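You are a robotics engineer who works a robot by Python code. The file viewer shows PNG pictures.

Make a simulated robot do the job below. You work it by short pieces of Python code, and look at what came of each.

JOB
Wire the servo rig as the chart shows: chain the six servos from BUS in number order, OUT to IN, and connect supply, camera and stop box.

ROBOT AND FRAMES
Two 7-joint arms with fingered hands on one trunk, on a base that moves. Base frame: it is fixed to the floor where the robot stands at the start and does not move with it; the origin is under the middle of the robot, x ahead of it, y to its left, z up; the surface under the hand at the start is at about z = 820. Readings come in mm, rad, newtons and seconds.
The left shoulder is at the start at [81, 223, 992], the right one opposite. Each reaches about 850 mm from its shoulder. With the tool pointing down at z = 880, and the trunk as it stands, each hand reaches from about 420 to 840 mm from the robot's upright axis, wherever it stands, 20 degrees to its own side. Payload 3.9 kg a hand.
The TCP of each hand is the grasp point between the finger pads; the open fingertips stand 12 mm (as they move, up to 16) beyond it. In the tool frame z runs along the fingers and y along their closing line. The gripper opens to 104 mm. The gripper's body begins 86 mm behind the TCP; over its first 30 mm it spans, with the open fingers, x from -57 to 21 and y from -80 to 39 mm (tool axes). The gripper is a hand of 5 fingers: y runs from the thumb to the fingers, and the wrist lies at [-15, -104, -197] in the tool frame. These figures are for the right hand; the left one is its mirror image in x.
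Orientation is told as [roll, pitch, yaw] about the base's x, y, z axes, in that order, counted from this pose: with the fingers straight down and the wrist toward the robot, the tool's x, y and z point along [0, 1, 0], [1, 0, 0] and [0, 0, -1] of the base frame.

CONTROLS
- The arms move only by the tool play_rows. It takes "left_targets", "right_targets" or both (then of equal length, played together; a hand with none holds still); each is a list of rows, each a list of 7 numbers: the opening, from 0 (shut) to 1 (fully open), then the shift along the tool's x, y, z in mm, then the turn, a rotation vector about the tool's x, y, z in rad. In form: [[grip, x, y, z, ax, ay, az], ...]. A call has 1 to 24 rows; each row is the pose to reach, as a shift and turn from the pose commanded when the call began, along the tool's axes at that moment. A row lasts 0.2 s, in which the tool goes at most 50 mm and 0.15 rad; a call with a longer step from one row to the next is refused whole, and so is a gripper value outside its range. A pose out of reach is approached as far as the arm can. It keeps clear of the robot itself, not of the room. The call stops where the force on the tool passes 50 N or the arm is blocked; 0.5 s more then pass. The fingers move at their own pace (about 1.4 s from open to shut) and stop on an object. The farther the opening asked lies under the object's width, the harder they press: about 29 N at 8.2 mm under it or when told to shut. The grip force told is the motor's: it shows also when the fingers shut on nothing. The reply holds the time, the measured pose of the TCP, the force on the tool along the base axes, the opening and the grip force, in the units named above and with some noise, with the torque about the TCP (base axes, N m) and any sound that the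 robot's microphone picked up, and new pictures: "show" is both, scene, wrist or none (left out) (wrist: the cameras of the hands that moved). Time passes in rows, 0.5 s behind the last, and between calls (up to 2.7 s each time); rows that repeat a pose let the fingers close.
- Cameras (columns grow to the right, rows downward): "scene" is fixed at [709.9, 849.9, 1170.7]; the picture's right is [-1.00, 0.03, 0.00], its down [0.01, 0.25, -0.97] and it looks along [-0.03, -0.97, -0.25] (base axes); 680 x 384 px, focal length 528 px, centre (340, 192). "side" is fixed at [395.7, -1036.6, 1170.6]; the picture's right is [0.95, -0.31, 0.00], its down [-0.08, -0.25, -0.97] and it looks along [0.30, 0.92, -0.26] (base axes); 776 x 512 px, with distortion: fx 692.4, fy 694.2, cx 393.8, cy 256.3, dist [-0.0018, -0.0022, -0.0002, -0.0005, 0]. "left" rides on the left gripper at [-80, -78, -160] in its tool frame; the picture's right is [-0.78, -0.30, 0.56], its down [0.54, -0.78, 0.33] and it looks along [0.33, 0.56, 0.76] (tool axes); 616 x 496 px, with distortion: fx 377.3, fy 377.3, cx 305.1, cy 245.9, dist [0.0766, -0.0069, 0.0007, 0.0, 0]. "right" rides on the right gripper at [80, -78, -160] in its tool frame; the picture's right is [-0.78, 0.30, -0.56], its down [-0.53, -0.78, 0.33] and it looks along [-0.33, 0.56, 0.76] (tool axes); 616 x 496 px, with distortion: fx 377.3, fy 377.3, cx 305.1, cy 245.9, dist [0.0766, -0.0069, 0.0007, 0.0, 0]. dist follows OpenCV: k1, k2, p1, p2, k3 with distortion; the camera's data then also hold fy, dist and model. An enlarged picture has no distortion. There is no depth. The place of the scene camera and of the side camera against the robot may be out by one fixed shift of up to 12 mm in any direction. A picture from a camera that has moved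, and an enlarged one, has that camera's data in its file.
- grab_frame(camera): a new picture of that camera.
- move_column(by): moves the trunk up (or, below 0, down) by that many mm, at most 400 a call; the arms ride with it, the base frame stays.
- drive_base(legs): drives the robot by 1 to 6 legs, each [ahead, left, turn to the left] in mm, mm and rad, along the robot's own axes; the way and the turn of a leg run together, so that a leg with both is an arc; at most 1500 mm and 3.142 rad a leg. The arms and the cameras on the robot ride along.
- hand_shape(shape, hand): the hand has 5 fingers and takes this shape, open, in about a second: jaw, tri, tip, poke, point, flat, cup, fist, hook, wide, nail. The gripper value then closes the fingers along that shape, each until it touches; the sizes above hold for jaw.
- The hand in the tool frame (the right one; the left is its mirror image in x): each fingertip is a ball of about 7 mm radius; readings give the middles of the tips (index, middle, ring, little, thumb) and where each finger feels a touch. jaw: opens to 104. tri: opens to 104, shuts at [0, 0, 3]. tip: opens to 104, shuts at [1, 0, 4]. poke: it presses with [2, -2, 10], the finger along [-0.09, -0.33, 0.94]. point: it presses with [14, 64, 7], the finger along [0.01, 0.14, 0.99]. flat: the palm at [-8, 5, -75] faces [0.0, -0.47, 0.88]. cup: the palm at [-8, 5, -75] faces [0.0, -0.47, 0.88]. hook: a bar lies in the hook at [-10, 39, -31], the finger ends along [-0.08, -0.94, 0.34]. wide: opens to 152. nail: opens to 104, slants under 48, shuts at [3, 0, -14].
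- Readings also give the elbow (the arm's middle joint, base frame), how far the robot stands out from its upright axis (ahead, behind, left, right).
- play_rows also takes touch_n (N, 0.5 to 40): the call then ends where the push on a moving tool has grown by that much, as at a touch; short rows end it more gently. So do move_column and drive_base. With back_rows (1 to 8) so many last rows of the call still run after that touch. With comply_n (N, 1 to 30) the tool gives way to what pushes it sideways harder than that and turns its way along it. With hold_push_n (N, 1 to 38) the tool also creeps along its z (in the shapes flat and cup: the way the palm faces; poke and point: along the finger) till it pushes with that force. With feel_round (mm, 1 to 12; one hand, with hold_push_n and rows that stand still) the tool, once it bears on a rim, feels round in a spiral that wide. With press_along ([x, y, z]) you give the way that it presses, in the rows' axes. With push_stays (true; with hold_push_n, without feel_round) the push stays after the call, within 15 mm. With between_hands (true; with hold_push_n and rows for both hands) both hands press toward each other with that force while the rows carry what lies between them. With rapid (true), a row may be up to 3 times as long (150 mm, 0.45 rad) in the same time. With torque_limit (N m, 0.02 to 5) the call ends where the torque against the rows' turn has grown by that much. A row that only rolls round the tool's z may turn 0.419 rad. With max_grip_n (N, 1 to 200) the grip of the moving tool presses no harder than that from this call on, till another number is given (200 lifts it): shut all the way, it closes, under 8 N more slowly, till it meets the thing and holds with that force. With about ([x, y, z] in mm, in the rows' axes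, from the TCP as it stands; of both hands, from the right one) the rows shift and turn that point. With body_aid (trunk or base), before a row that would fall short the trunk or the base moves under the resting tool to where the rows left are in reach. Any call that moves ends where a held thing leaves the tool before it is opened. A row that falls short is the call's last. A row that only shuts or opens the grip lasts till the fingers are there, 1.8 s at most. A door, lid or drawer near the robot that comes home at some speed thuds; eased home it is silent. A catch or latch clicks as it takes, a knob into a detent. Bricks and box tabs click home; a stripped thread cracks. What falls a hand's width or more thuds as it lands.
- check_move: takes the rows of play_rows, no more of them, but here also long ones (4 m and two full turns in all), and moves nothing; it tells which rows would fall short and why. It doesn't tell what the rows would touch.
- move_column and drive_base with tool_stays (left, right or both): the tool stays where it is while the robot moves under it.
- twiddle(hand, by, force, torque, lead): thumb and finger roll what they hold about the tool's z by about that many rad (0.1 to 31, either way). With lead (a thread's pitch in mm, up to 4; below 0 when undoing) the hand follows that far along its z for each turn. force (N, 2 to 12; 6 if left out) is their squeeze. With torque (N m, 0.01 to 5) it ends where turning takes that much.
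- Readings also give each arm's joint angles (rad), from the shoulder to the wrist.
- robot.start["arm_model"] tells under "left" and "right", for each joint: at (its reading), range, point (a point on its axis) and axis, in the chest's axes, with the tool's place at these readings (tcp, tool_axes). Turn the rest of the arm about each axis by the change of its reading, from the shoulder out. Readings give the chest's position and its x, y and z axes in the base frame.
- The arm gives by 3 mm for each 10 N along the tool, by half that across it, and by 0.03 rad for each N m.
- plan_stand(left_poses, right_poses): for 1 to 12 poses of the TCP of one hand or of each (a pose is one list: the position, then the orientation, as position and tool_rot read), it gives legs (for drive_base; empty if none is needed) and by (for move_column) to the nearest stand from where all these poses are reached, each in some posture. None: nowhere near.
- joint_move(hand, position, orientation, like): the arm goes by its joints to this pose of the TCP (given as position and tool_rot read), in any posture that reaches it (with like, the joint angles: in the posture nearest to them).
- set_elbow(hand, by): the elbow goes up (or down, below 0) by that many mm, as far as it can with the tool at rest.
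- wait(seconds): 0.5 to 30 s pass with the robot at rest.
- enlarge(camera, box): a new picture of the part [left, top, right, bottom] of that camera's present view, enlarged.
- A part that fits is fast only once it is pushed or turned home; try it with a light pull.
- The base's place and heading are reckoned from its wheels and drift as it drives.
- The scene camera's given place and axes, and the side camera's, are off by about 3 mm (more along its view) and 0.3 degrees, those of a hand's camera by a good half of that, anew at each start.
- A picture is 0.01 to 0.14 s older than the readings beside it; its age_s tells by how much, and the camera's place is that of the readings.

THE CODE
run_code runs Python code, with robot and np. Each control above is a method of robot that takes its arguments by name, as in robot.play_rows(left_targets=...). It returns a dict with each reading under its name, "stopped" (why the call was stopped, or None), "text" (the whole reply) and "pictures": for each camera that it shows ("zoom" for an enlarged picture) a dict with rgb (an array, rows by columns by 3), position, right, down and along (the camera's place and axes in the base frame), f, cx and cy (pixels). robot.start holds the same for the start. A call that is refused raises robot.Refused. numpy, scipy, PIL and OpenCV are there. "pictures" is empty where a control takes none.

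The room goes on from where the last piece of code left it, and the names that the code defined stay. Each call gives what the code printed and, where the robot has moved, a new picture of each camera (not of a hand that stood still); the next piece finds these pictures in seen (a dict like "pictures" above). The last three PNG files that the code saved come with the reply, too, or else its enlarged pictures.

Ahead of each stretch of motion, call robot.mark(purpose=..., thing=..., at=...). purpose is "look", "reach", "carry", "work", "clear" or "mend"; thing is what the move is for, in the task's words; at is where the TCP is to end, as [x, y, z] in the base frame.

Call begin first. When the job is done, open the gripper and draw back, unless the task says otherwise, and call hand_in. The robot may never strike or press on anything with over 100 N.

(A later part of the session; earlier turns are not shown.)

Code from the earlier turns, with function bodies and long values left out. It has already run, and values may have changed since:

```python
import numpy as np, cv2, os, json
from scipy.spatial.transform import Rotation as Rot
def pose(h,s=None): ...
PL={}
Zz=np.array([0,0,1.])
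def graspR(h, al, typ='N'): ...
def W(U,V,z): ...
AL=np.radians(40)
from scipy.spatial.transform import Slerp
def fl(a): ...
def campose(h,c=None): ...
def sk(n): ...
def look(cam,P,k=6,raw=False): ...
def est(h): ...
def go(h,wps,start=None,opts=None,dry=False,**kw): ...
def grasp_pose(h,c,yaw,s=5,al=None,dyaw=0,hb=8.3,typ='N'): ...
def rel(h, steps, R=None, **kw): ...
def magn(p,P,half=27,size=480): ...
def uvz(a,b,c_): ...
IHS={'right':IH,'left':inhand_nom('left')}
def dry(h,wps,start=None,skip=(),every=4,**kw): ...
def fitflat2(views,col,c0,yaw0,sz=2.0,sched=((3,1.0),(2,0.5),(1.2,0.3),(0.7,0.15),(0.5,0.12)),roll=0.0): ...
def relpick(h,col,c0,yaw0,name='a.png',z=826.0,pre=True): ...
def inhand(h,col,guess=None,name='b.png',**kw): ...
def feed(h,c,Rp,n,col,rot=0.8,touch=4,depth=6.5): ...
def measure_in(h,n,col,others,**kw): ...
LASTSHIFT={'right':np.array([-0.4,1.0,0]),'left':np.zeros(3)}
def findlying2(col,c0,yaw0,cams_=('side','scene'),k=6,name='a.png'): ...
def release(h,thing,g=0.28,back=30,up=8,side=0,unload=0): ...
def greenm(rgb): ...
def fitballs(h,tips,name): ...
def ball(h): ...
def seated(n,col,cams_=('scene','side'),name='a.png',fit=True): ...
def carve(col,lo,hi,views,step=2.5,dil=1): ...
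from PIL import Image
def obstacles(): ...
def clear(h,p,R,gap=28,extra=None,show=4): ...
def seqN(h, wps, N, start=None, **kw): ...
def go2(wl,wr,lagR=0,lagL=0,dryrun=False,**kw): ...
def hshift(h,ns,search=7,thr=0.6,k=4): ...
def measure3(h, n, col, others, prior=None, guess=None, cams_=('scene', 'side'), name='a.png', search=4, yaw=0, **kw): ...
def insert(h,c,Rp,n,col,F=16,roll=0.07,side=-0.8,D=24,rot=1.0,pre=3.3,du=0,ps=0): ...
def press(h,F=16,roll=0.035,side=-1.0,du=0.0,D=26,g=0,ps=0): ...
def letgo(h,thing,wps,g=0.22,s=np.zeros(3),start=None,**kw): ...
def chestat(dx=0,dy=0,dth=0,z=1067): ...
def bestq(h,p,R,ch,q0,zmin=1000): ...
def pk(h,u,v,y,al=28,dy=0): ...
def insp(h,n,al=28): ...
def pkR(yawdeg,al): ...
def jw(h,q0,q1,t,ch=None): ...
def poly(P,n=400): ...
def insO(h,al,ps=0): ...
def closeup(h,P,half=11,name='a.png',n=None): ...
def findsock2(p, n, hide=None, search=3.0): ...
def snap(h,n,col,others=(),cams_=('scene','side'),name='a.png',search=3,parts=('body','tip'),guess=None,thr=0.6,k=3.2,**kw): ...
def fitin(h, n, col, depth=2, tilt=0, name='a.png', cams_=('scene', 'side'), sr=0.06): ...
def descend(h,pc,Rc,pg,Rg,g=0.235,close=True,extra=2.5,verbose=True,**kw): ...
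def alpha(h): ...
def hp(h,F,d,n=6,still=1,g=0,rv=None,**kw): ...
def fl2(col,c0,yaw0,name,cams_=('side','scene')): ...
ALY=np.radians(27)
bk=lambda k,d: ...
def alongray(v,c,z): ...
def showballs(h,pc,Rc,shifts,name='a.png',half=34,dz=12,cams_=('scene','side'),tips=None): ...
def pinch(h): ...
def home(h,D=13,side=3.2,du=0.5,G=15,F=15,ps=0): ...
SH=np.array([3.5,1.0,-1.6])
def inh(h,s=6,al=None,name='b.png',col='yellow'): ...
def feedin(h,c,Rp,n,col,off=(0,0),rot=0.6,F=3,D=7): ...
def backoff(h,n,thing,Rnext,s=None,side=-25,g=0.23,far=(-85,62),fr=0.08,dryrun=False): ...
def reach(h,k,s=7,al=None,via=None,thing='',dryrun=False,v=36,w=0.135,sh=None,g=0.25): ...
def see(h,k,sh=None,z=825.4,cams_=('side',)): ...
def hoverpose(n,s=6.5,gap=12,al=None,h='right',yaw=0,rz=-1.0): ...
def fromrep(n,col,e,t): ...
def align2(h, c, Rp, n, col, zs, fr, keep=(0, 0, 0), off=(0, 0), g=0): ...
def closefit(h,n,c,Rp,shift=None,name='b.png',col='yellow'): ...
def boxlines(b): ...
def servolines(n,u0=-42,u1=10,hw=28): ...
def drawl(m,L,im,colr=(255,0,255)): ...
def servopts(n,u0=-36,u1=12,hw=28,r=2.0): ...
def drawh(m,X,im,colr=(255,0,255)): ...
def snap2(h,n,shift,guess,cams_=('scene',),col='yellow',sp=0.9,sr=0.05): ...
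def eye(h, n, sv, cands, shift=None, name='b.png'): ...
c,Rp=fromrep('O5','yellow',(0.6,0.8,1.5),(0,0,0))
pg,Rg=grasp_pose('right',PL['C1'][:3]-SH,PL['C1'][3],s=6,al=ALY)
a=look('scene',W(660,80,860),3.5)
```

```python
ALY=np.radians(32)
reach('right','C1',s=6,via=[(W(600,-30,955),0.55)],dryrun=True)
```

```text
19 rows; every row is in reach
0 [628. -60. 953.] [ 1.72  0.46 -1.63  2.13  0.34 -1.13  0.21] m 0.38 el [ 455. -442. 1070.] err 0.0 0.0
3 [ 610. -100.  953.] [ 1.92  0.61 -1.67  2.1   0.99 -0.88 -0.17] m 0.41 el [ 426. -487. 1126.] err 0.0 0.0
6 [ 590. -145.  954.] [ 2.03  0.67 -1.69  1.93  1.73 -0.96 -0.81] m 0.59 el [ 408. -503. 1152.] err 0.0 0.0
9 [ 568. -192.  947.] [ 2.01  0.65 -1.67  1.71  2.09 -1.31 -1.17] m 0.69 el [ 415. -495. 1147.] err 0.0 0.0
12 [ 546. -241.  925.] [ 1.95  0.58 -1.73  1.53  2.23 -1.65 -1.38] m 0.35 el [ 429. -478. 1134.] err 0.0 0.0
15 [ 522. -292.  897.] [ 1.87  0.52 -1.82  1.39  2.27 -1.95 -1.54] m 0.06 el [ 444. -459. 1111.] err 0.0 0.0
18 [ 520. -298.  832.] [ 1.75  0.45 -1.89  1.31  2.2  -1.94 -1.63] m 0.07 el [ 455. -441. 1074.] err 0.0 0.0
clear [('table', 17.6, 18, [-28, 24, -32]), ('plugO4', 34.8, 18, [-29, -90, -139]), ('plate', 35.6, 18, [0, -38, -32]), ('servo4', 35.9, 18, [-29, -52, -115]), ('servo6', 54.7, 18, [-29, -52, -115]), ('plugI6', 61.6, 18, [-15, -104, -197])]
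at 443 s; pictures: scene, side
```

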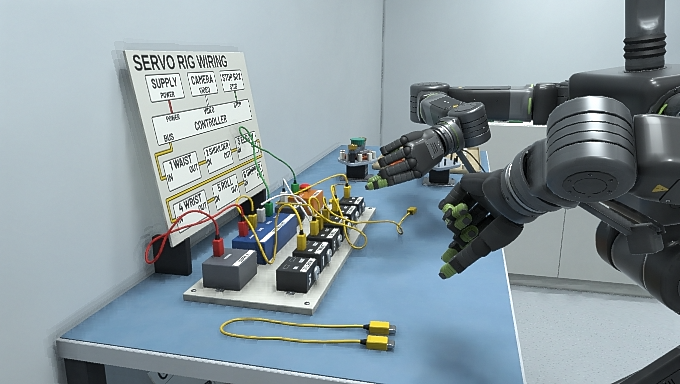

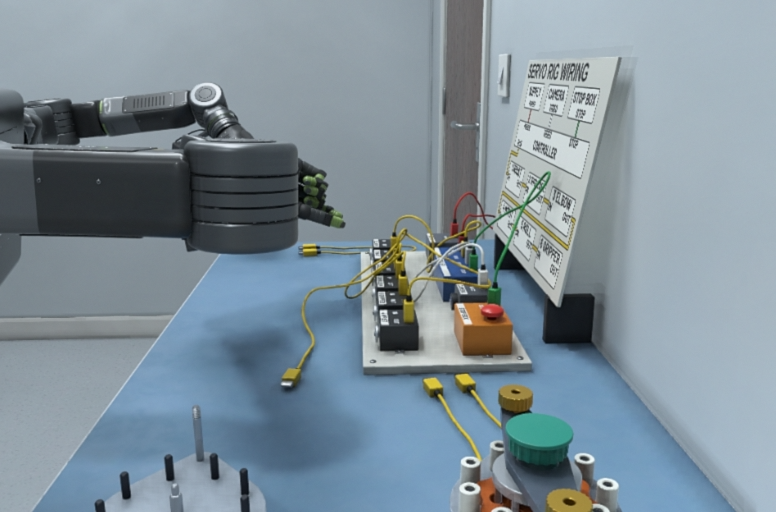

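```python
ALY=np.radians(31)
r=reach('right','C1',s=6,via=[(W(600,-30,955),0.55)],thing='yellow plug for 1 OUT')
c2,yw2,pc,Rc=see('right','C1')
```

```text
t 447.5 pos [520.8, -299.1, 858.3] rot [0.545, -0.001, 2.684] F [-0.2, 1.2, 0.6] T [0.0, 0.01, 0.04] w 23.8 gf 0.0
  q [1.857, 0.457, -1.969, 1.346, 2.29, -1.92, -1.653] elbow [452.9, -443.9, 1101.4] tips [0.2, 19.4, 4.3] [0.7, -21.8, 3.5]
  > right joints allow a turn about the tool's z of: [4.538, -1.222]
Traceback (most recent call last):
  File "code236", line 9, in see
    c2,yw2,(pc,Rc)=relpick(h,'yellow',PL[k][:3]-sh,PL[k][3],z=z)
                   ~~~~~~~^^^^^^^^^^^^^^^^^^^^^^^^^^^^^^^^^^^^^^
  File "code52", line 15, in relpick
    a,e=fitlying([v],col,c0,yaw0,z);c0,yaw0=a[:3],a[3]
        ~~~~~~~~^^^^^^^^^^^^^^^^^^^
  File "code32", line 35, in fitlying
    s=least_squares(g,x[free],loss='cauchy',f_scale=fs,x_scale=[1 if i!=3 else 0.05 for i in free]);x[free]=s.x
  File "code32", line 34, in g
    return np.concatenate([hulldist(proj(p,y[:3]+BODY@flatR(y[3]).T),pts)/sc for p,(pts,sc) in zip(views,cs) if len(pts)])
           ~~~~~~~~~~~~~~^^^^^^^^^^^^^^^^^^^^^^^^^^^^^^^^^^^^^^^^^^^^^^^^^^^^^^^^^^^^^^^^^^^^^^^^^^^^^^^^^^^^^^^^^^^^^^^^^
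ValueError: need at least one array to concatenate
at 448 s; pictures: scene, right, side, 1663_zoom.png
```

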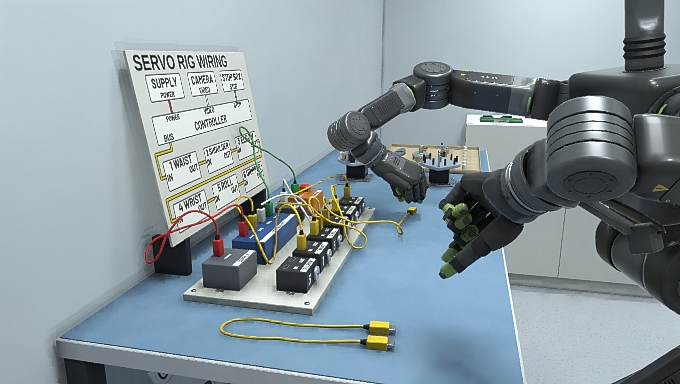

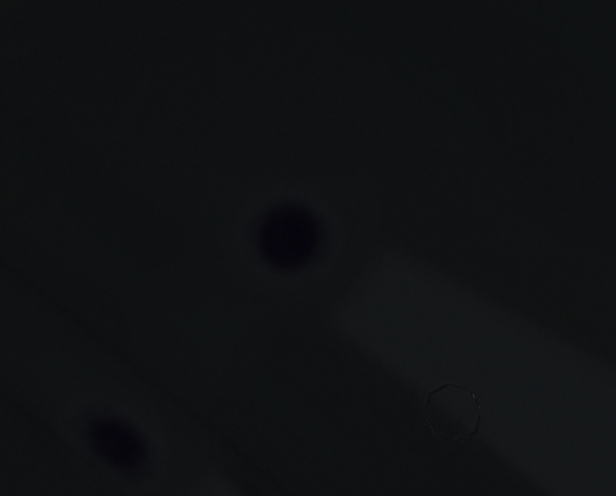

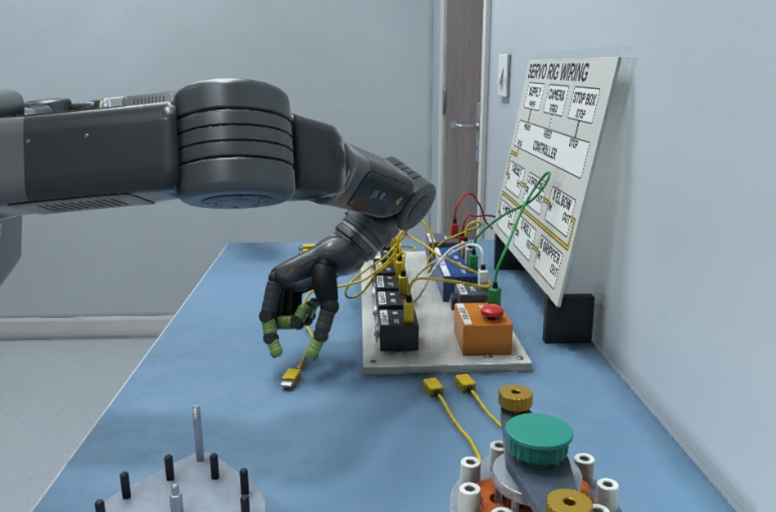

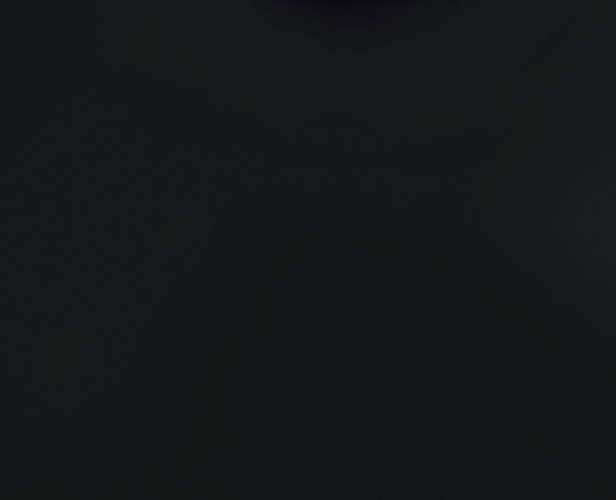

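```python
pc,Rc=est('right');print(pc,campose('right')[0],pose('right')[0])
PL['C1']=findlying2('yellow',PL['C1'][:3],PL['C1'][3],name='a.png')
B=showballs('right',pc,Rc,[(0,0,0),(4.2,1.0,-1.5)],half=36,name='b.png')
a=look('side',W(640,-120,980),3.5);Image.fromarray(a['rgb']).save('c.png')
```

```text
[ 520.52 -298.97  859.11] [ 520.24 -298.85  859.91] [ 520.8 -299.1  858.3]
plug [ 518.79 -305.74  823.86] UV [ 580.5 -160.   823.9] yaw -116.4 rel rig -101.3 (0.09, [121, 76])
at 448 s; pictures: a.png, b.png, c.png
```

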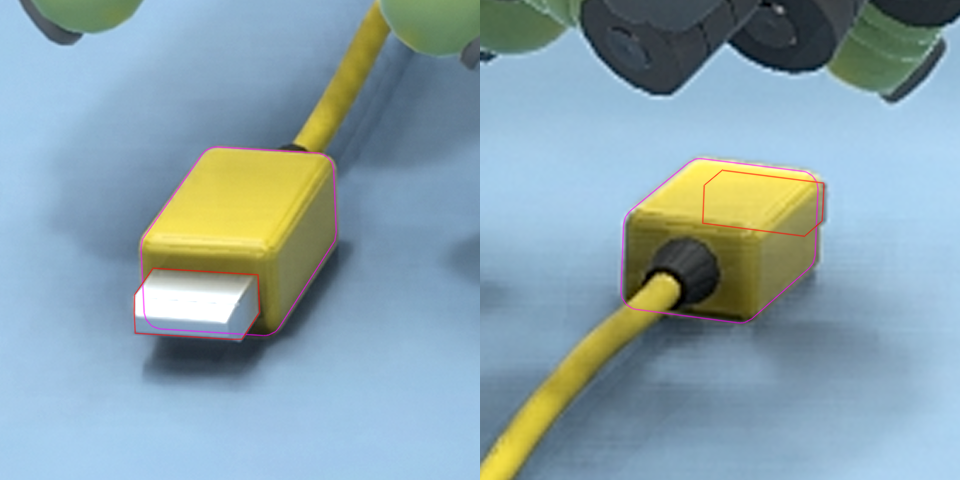

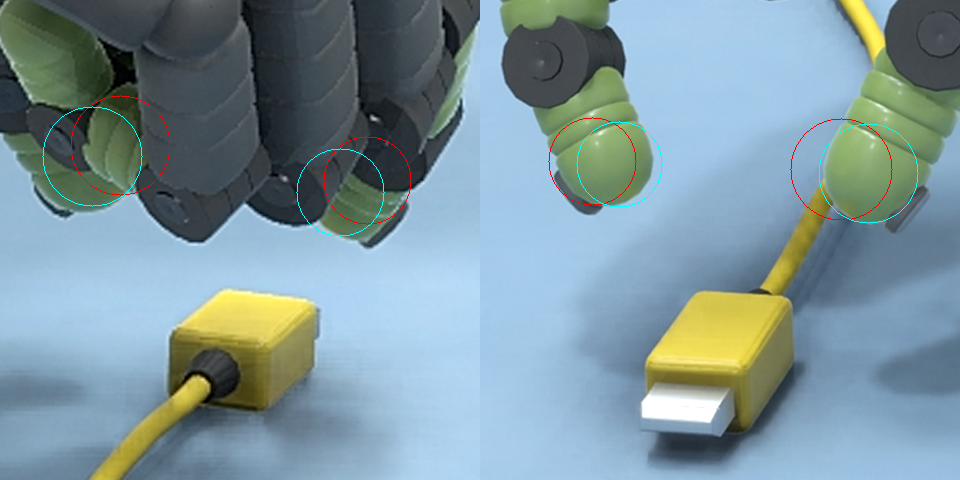

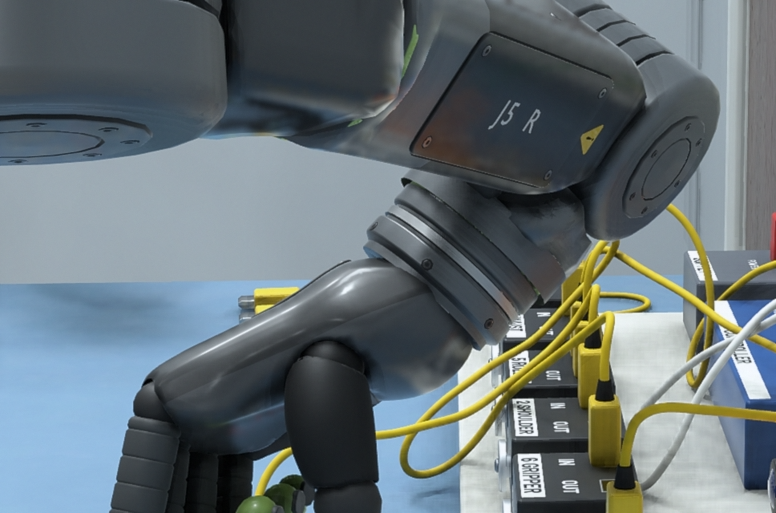

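```python
c2=PL['C1'][:3]-np.array([3.5,1.0,-1.5]);yw2=PL['C1'][3]-np.radians(0.5)
pg2,Rg2=grasp_pose('right',c2,yw2,s=5.7,al=ALY);print(pg2-pc)
r=descend('right',pc,Rc,pg2,Rg2,g=0.235,max_grip_n=12)
a=look('side',PL['C1'][:3]+[0,0,8],6);m=magn(a,PL['C1'][:3]+[0,0,8],30);Image.fromarray(m['rgb']).save('a.png')
pi_,Ri=hoverpose('O1',s=6.2,gap=14,al=ALY-np.radians(1.5));pi_=pi_+uvz(-0.5,-1.5,0)
pR,RR=est('right');SL=Slerp([0,1],Rot.from_matrix([RR,Ri]))
wr=[(pR+uvz(-2,2,30),RR,0),(W(550,-60,920),SL(0.35).as_matrix(),0),(W(560,110,950),SL(0.75).as_matrix(),0),(W(635,205,950),SL(0.97).as_matrix(),0),(pi_+uvz(-24,0,26),Ri,0),(pi_+uvz(0,0,8),Ri,0),(pi_,Ri,0)]
seq=dry('right',wr,v=33,w=0.13,every=3)
```

```text
[ -1.     0.58 -27.11]
t 451.4 pos [521.2, -297.6, 833.1] rot [0.537, -0.003, 2.677] F [0.2, -0.8, 0.5] T [-0.03, -0.01, 0.01] w 12.3 gf 5.5
  q [1.805, 0.454, -1.963, 1.332, 2.26, -1.885, -1.662] elbow [458.3, -442.2, 1085.5] tips [0.9, 12.0, 4.2] [-0.2, -15.0, 2.0]
  > right_touch: [[1.0, 7.2, 3.7], -, -, -, [-0.1, -9.3, 3.1]]
  > right joints allow a turn about the tool's z of: [4.538, -1.396]
  > a touch in row 8; it went on from row 12
21 rows; every row is in reach
0 [ 520. -296.  843.] [ 1.82  0.45 -1.96  1.33  2.27 -1.9  -1.66] m 0.11 el [ 455. -441. 1093.] err 0.0 0.0
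3 [ 518. -257.  886.] [ 1.94  0.54 -1.88  1.53  2.3  -1.69 -1.46] m 0.32 el [ 437. -468. 1128.] err 0.0 0.0
6 [ 520. -203.  914.] [ 2.04  0.62 -1.81  1.77  2.21 -1.35 -1.19] m 0.66 el [ 417. -490. 1155.] err 0.0 0.0
9 [ 538. -133.  933.] [ 2.14  0.57 -1.83  1.94  1.95 -0.99 -0.82] m 0.58 el [ 415. -475. 1183.] err 0.0 0.0
12 [567. -57. 946.] [ 2.26  0.37 -1.94  2.01  1.4  -0.73 -0.14] m 0.5 el [ 423. -416. 1225.] err 0.0 0.0
15 [632.   7. 950.] [ 2.15  0.15 -1.94  1.86  0.79 -0.87  0.42] m 0.55 el [ 452. -345. 1201.] err 0.0 0.0
18 [720.  21. 934.] [ 2.    0.05 -1.99  1.59  0.49 -0.88  0.54] m 0.46 el [ 470. -314. 1153.] err 0.0 0.0
20 [739.  16. 912.] [ 1.94  0.05 -2.01  1.52  0.44 -0.83  0.55] m 0.45 el [ 475. -314. 1134.] err 0.0 0.0
clear [('plugI1', 9.2, 20, [1, 15, 2]), ('plugI5', 12.5, 20, [1, -17, 0]), ('table', 29.6, 0, [-28, 24, -32]), ('servo1', 36.2, 20, [1, -14, 5]), ('plugO5', 37.4, 20, [0, -22, -11]), ('servo5', 38.1, 20, [1, -14, 5])]
at 451 s; pictures: scene, right, side, a.png
```

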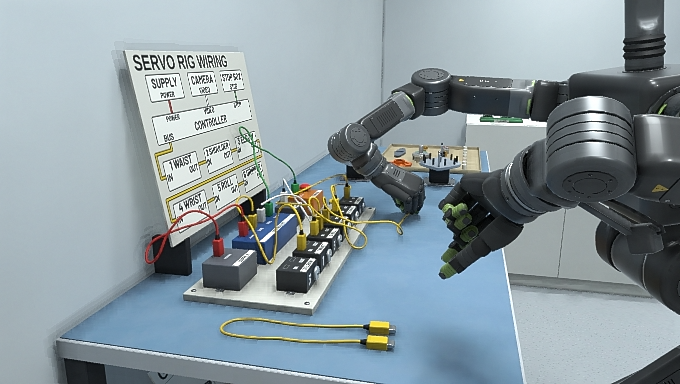

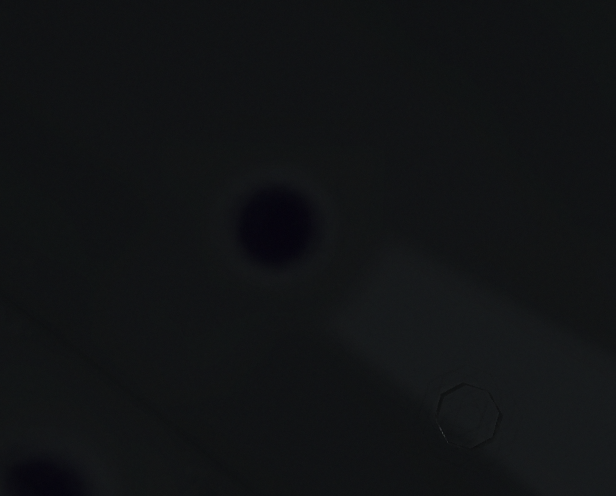

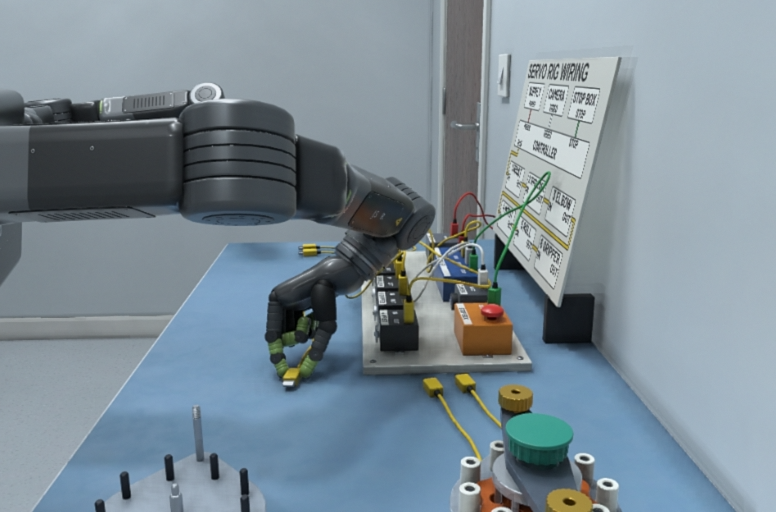

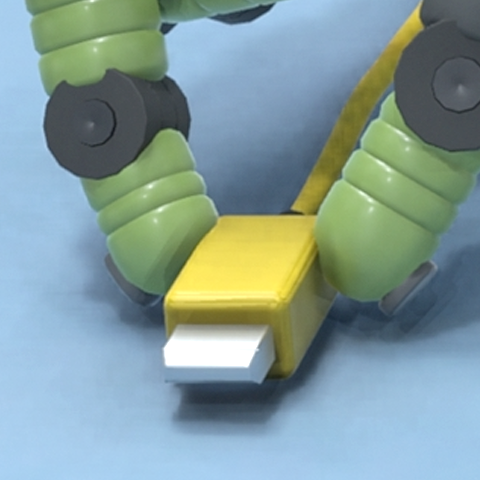

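```python
robot.mark(purpose='carry',thing='yellow plug to servo 1 OUT',at=fl(pi_-[0,0,23]))
r=go('right',wr,v=33,w=0.13,opts=dict(max_grip_n=11.5))
inh('right',s=6,al=ALY-np.radians(2))
c,Rp,ih,va=snap('right','O1','yellow',['O3'],thr=0.5,sp=1.5,sr=0.05)
```

```text
t 456.1 pos [740.5, 14.8, 913.5] rot [-1.061, -0.021, 1.303] F [-0.2, -0.8, -1.3] T [0.03, -0.04, 0.01] w 11.9 gf 5.8
  q [1.913, 0.072, -1.965, 1.527, 0.435, -0.853, 0.497] elbow [476.3, -320.9, 1126.2] tips [1.0, 11.0, 4.7] [0.1, -14.3, 2.9]
  > right_touch: [[1.2, 6.5, 3.4], -, -, -, [0.3, -8.8, 2.3]]
  > right joints allow a turn about the tool's z of: [2.094, -1.396]
in hand [ 6.09 -1.75 13.18] [2.18 7.89 1.74] (0.04, [121])
pinch s,w,n 8.4 -1.6 3.7 alpha 32.1
anchor {'O1': (0.78, [0.7, -2.1, -0.5])} shift [ 1.04  0.7  -3.22] fit (0.2, [111, 69, 88])
tip - socket (u,v,z) [ 1.53 -5.66 13.65] tilt about (u,v,z) deg [  0.22  -3.75 -22.07]
in hand [ 6.37 -1.72 12.67] [18.44  6.63 11.68] pinch s,n 8.5 3.3
at 456 s; pictures: scene, right, side, b.png, a.png
```

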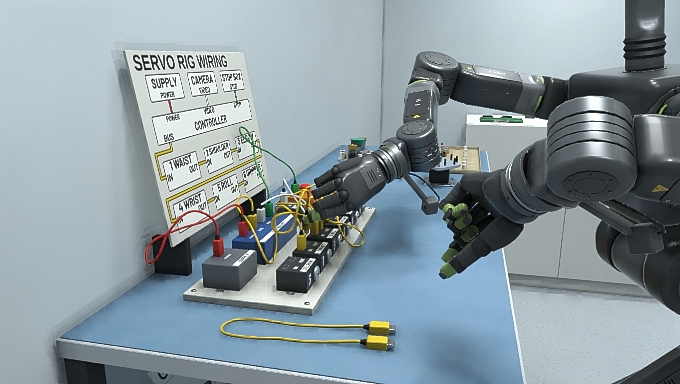

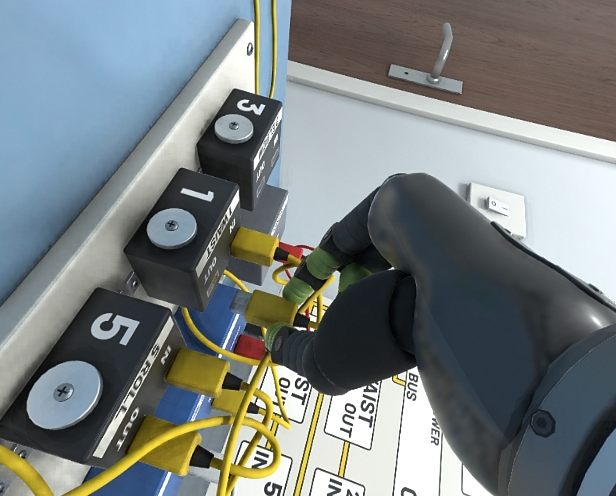

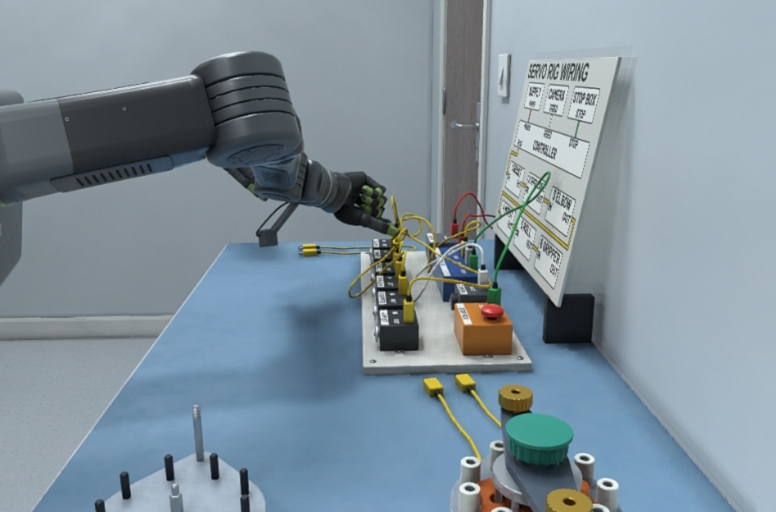

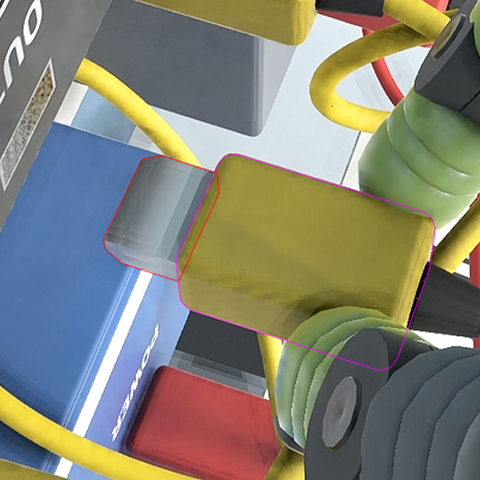

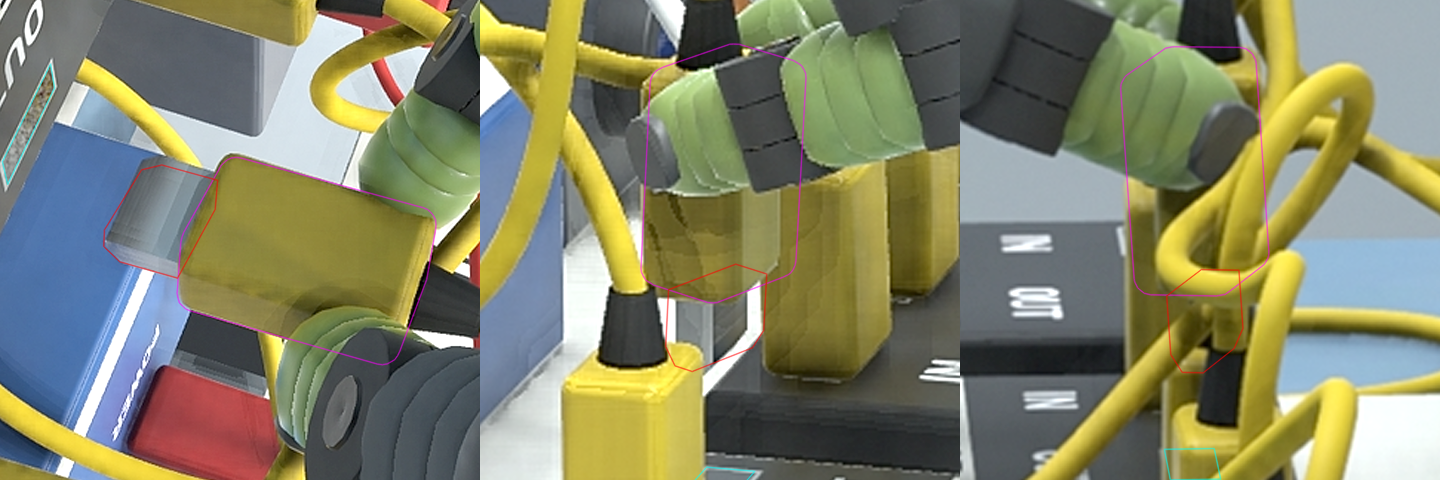

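```python
IHS['right']=(np.array([6.09,-1.75,13.18]),Rot.from_rotvec(np.radians([2.18,7.89,1.74])).as_matrix()@graspR('right',AL).T)
p,R=campose('right');shf=np.array([1.04,0.7,-3.22])
LASTSHIFT['right']=shf
c,Rp,ih,va=snap('right','O1','yellow',['O3'],thr=0.5,cams_=('scene',),sp=1.0,sr=0.03,sched=((2,0.5),(1.2,0.3),(0.7,0.15),(0.5,0.12)))
a=look('scene',W(720,170,900),5);Image.fromarray(a['rgb']).save('c.png')
```

```text
anchor {'O1': (0.78, [-0.0, 0.1, 0.0])} shift [ 1.02  0.78 -3.18] fit (0.09, [120, 66])
tip - socket (u,v,z) [ 1.69 -5.02 13.66] tilt about (u,v,z) deg [ 0.26 -0.81 -1.04]
in hand [ 5.73 -1.43 13.8 ] [ 1.15  9.9  -0.25] pinch s,n 8.3 4.7
at 456 s; pictures: a.png, c.png
```

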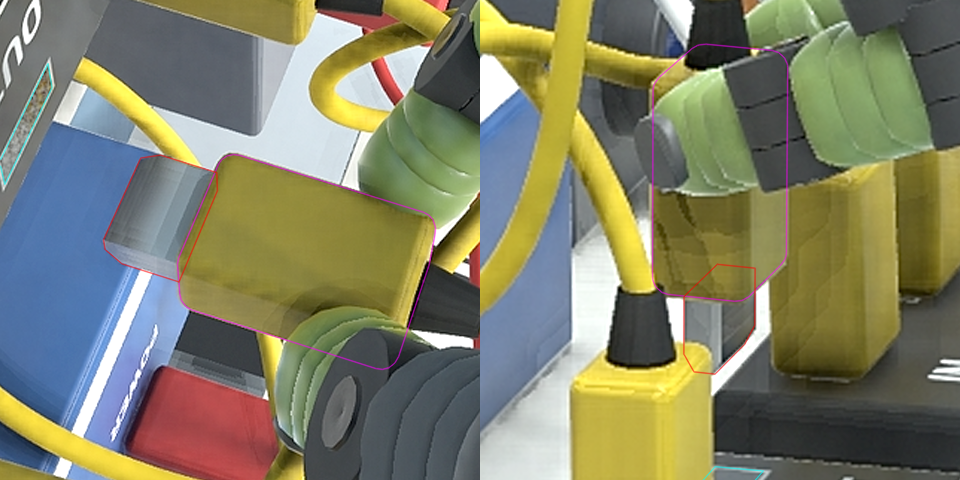

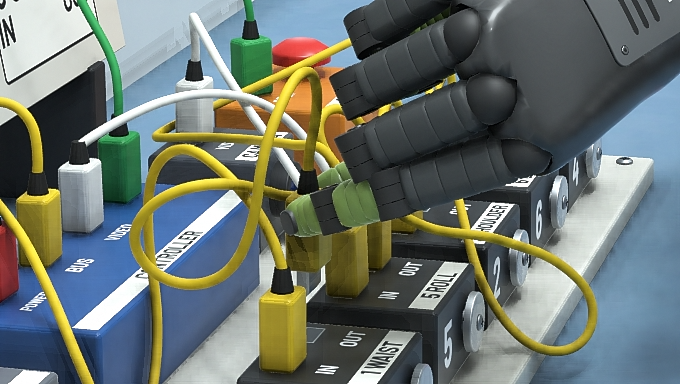

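```python
r=rel('right',align2('right',c,Rp,'O1','yellow',[11.5,8,4.6,2.4],[0.45,0.85],keep=(0.3,0,-0.5),off=(0.5,-0.4)))
LASTSHIFT['right']=np.array([0.6,2.0,-2.8])
c,Rp,ih,va=snap('right','O1','yellow',['O3'],thr=0.55,cams_=('scene',),sp=1.0,sr=0.03)
closefit('right','O1',c,Rp)
```

```text
t 457.3 pos [742.0, 18.8, 901.5] rot [-1.047, -0.022, 1.309] F [0.6, 1.0, -0.2] T [0.02, 0.03, -0.02] w 12.0 gf 5.3
  q [1.885, 0.063, -1.965, 1.504, 0.417, -0.838, 0.501] elbow [479.2, -322.8, 1116.6] tips [1.0, 11.0, 4.7] [0.1, -14.3, 2.9]
  > right_touch: [[0.6, 6.6, 4.5], -, -, -, [-0.2, -8.5, 3.0]]
  > right joints allow a turn about the tool's z of: [1.92, -1.396]
anchor {'O1': (0.8, [0.2, -0.5, 0.6])} shift [ 0.83  1.47 -2.23] fit (0.09, [123, 53])
tip - socket (u,v,z) [ 1.56 -0.37  2.14] tilt about (u,v,z) deg [-0.16 -1.3  -0.06]
in hand [ 5.31 -1.42 14.15] [ 0.9   8.67 -1.13] pinch s,n 8.3 5.0
at 457 s; pictures: scene, right, side, a.png, b.png
```

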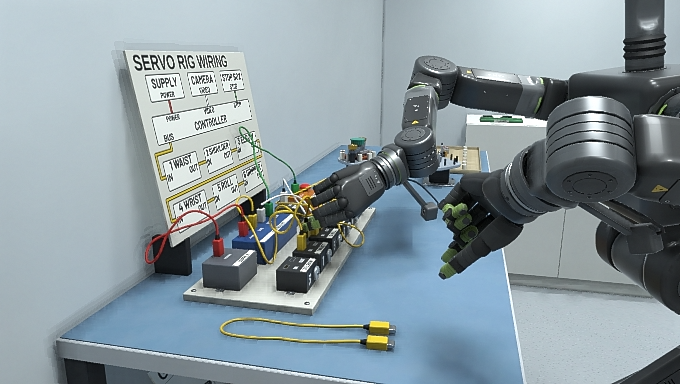

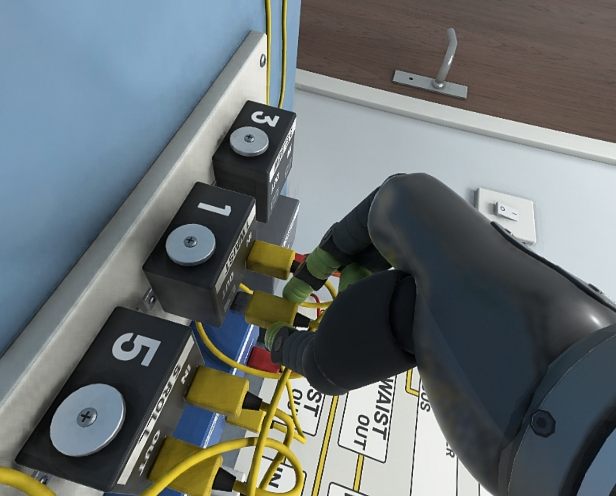

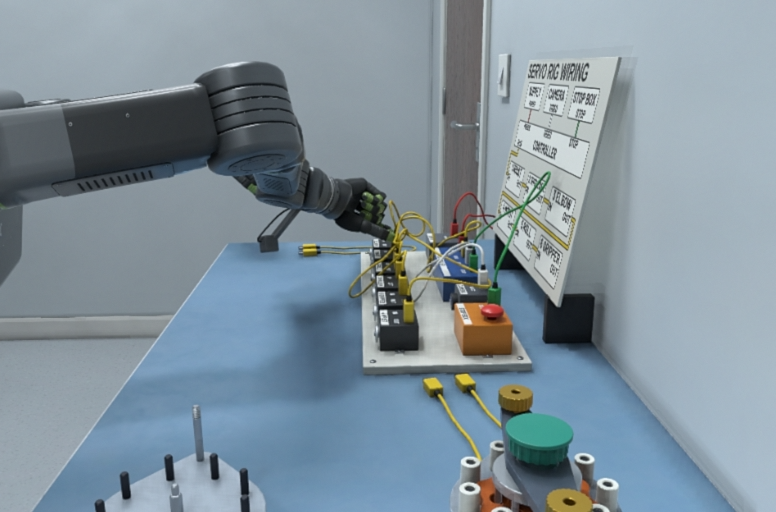

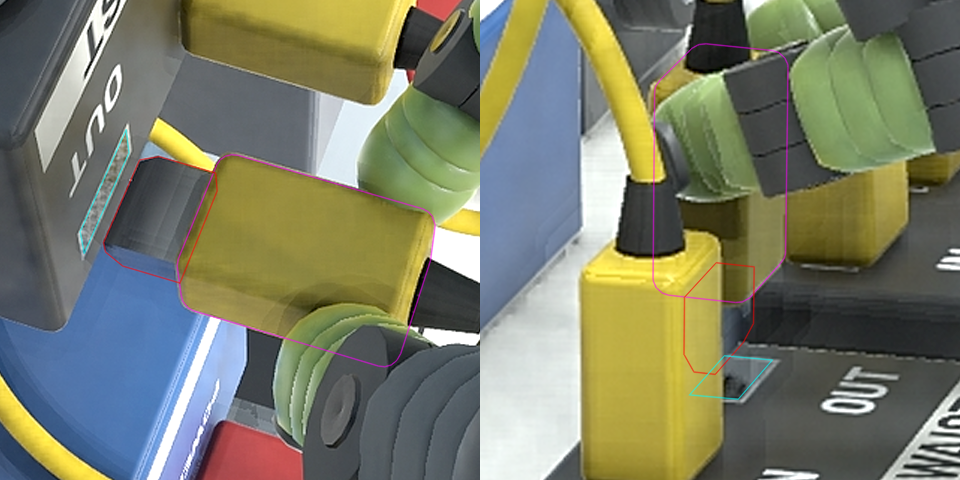

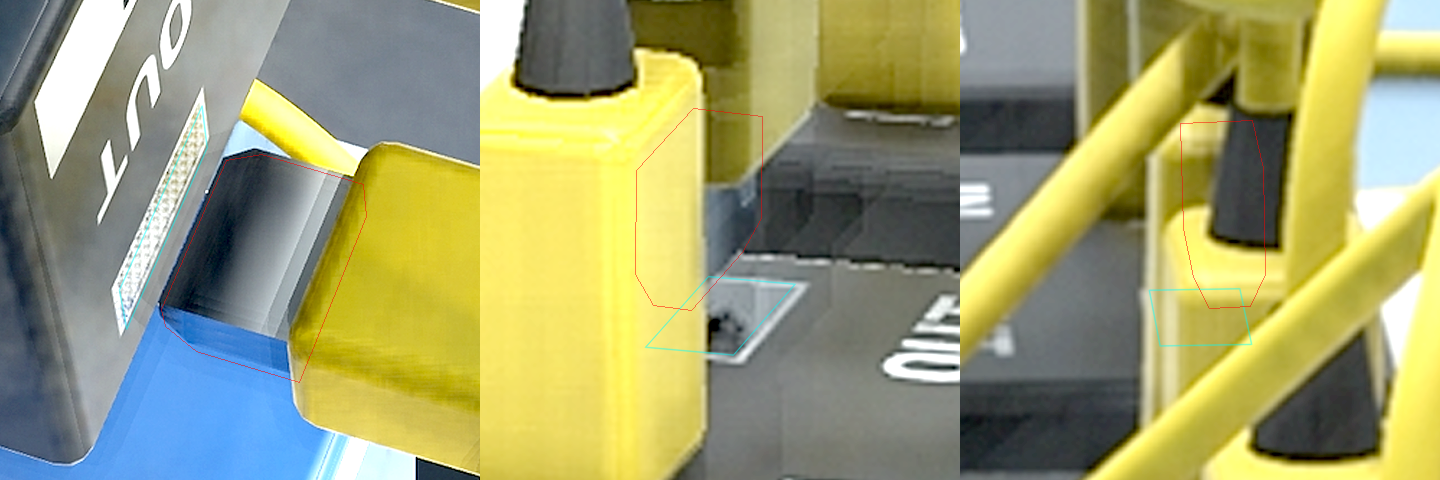

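```python
dep=feedin('right',c,Rp,'O1','yellow',off=(0.2,-0.1),rot=0)
closefit('right','O1',None,None)
```

```text
STOPPED: stopped in row 8 (right hand): the force on the tool changed by as much as was asked; the commanded pose now lies on the row's line, as far along as the tool got
t 459.6 pos [739.6, 20.7, 895.7] rot [-1.047, -0.022, 1.311] F [0.3, -0.4, 1.5] T [-0.02, -0.03, -0.01] w 10.1 gf 10.3
  q [1.869, 0.058, -1.963, 1.503, 0.403, -0.845, 0.504] elbow [478.7, -316.4, 1111.3] tips [1.0, 11.0, 4.7] [0.1, -14.3, 2.9]
  > right_touch: [[0.3, 6.2, 3.7], -, -, -, [0.2, -10.6, 2.9]]
  > right joints allow a turn about the tool's z of: [1.92, -1.396]
  > stopped in row 8 (right hand): the force on the tool changed by as much as was asked; the commanded pose now lies on the row's line, as far along as the tool got
moved uvz [-2.6  1.4 -5. ] depth about 2.9
at 460 s; pictures: scene, right, side, b.png
```

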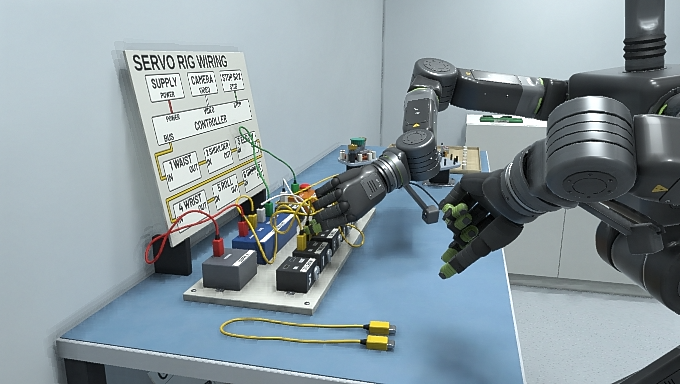

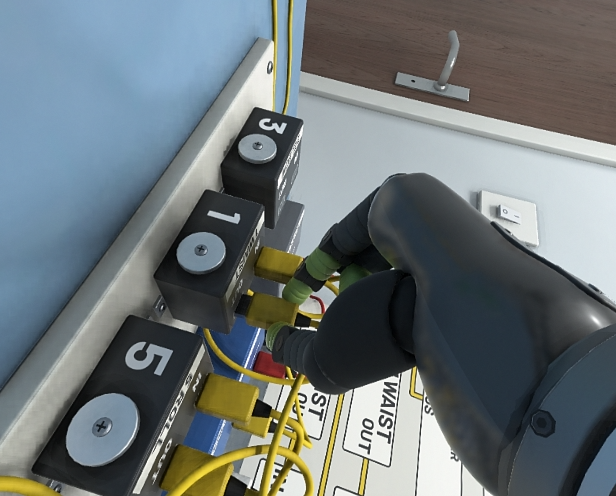

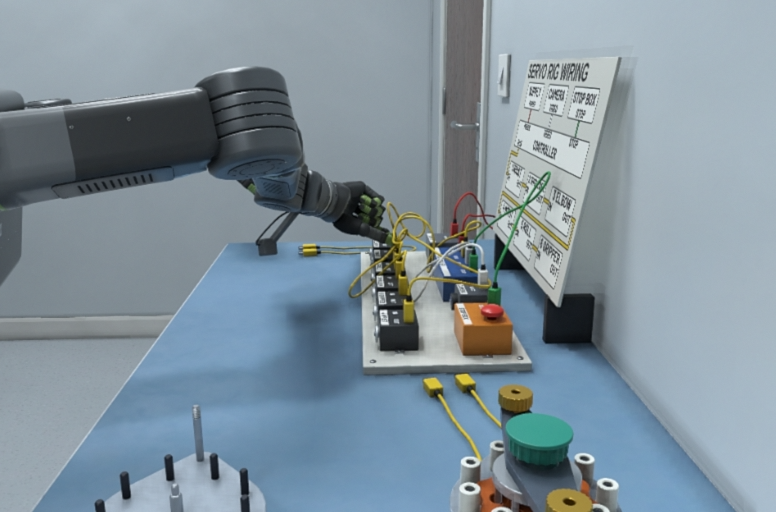

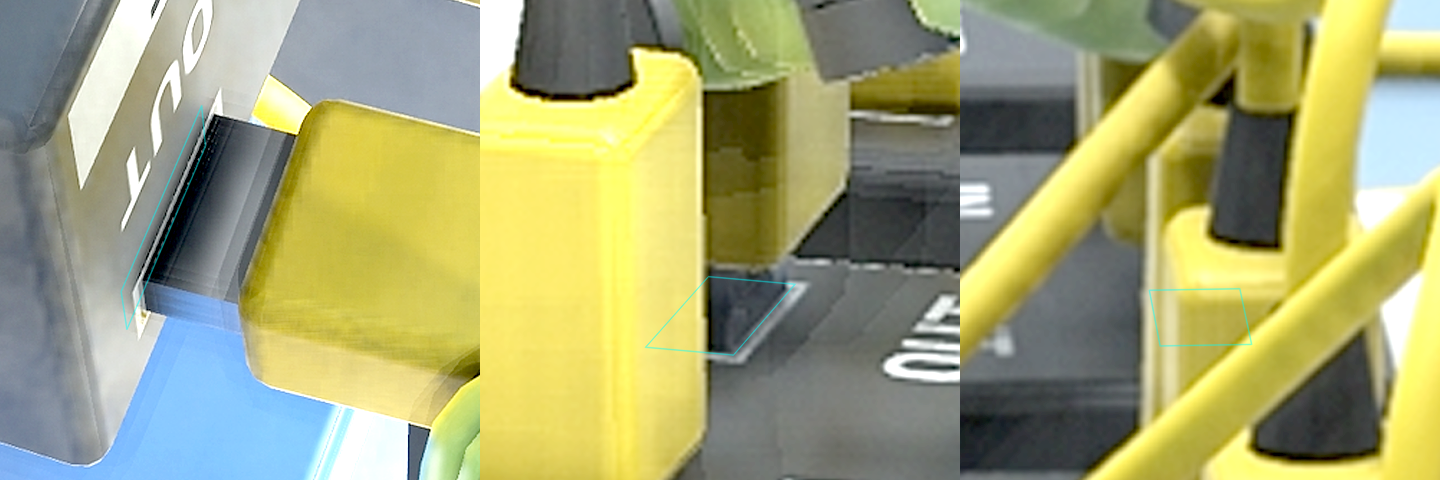

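```python
r=home('right',D=15.5,side=3.0,du=1.4,G=13,F=13)
closeup('right',sk('O1')+Zz*13,22,'b.png','O1')
a=look('side',W(760,-280,824),3);Image.fromarray(a['rgb']).save('a.png')
```

```text
t 462.6 pos [740.5, 18.2, 885.8] rot [-1.054, -0.027, 1.313] F [-1.2, 2.8, 10.9] T [-0.01, -0.02, 0.02] w 10.5 gf 12.3
  q [1.84, 0.066, -1.963, 1.501, 0.358, -0.845, 0.517] elbow [480.7, -321.3, 1101.9] tips [0.9, 11.9, 4.1] [-1.2, -13.6, 2.0]
  > right_touch: [[-0.3, 8.0, 3.9], -, -, -, [-2.1, -8.2, 2.9]]
  > right joints allow a turn about the tool's z of: [1.92, -1.396]
  > heard: snap
moved uvz [ 1.5 -2.2 -9.9]
at 463 s; pictures: scene, right, side, b.png, a.png
```

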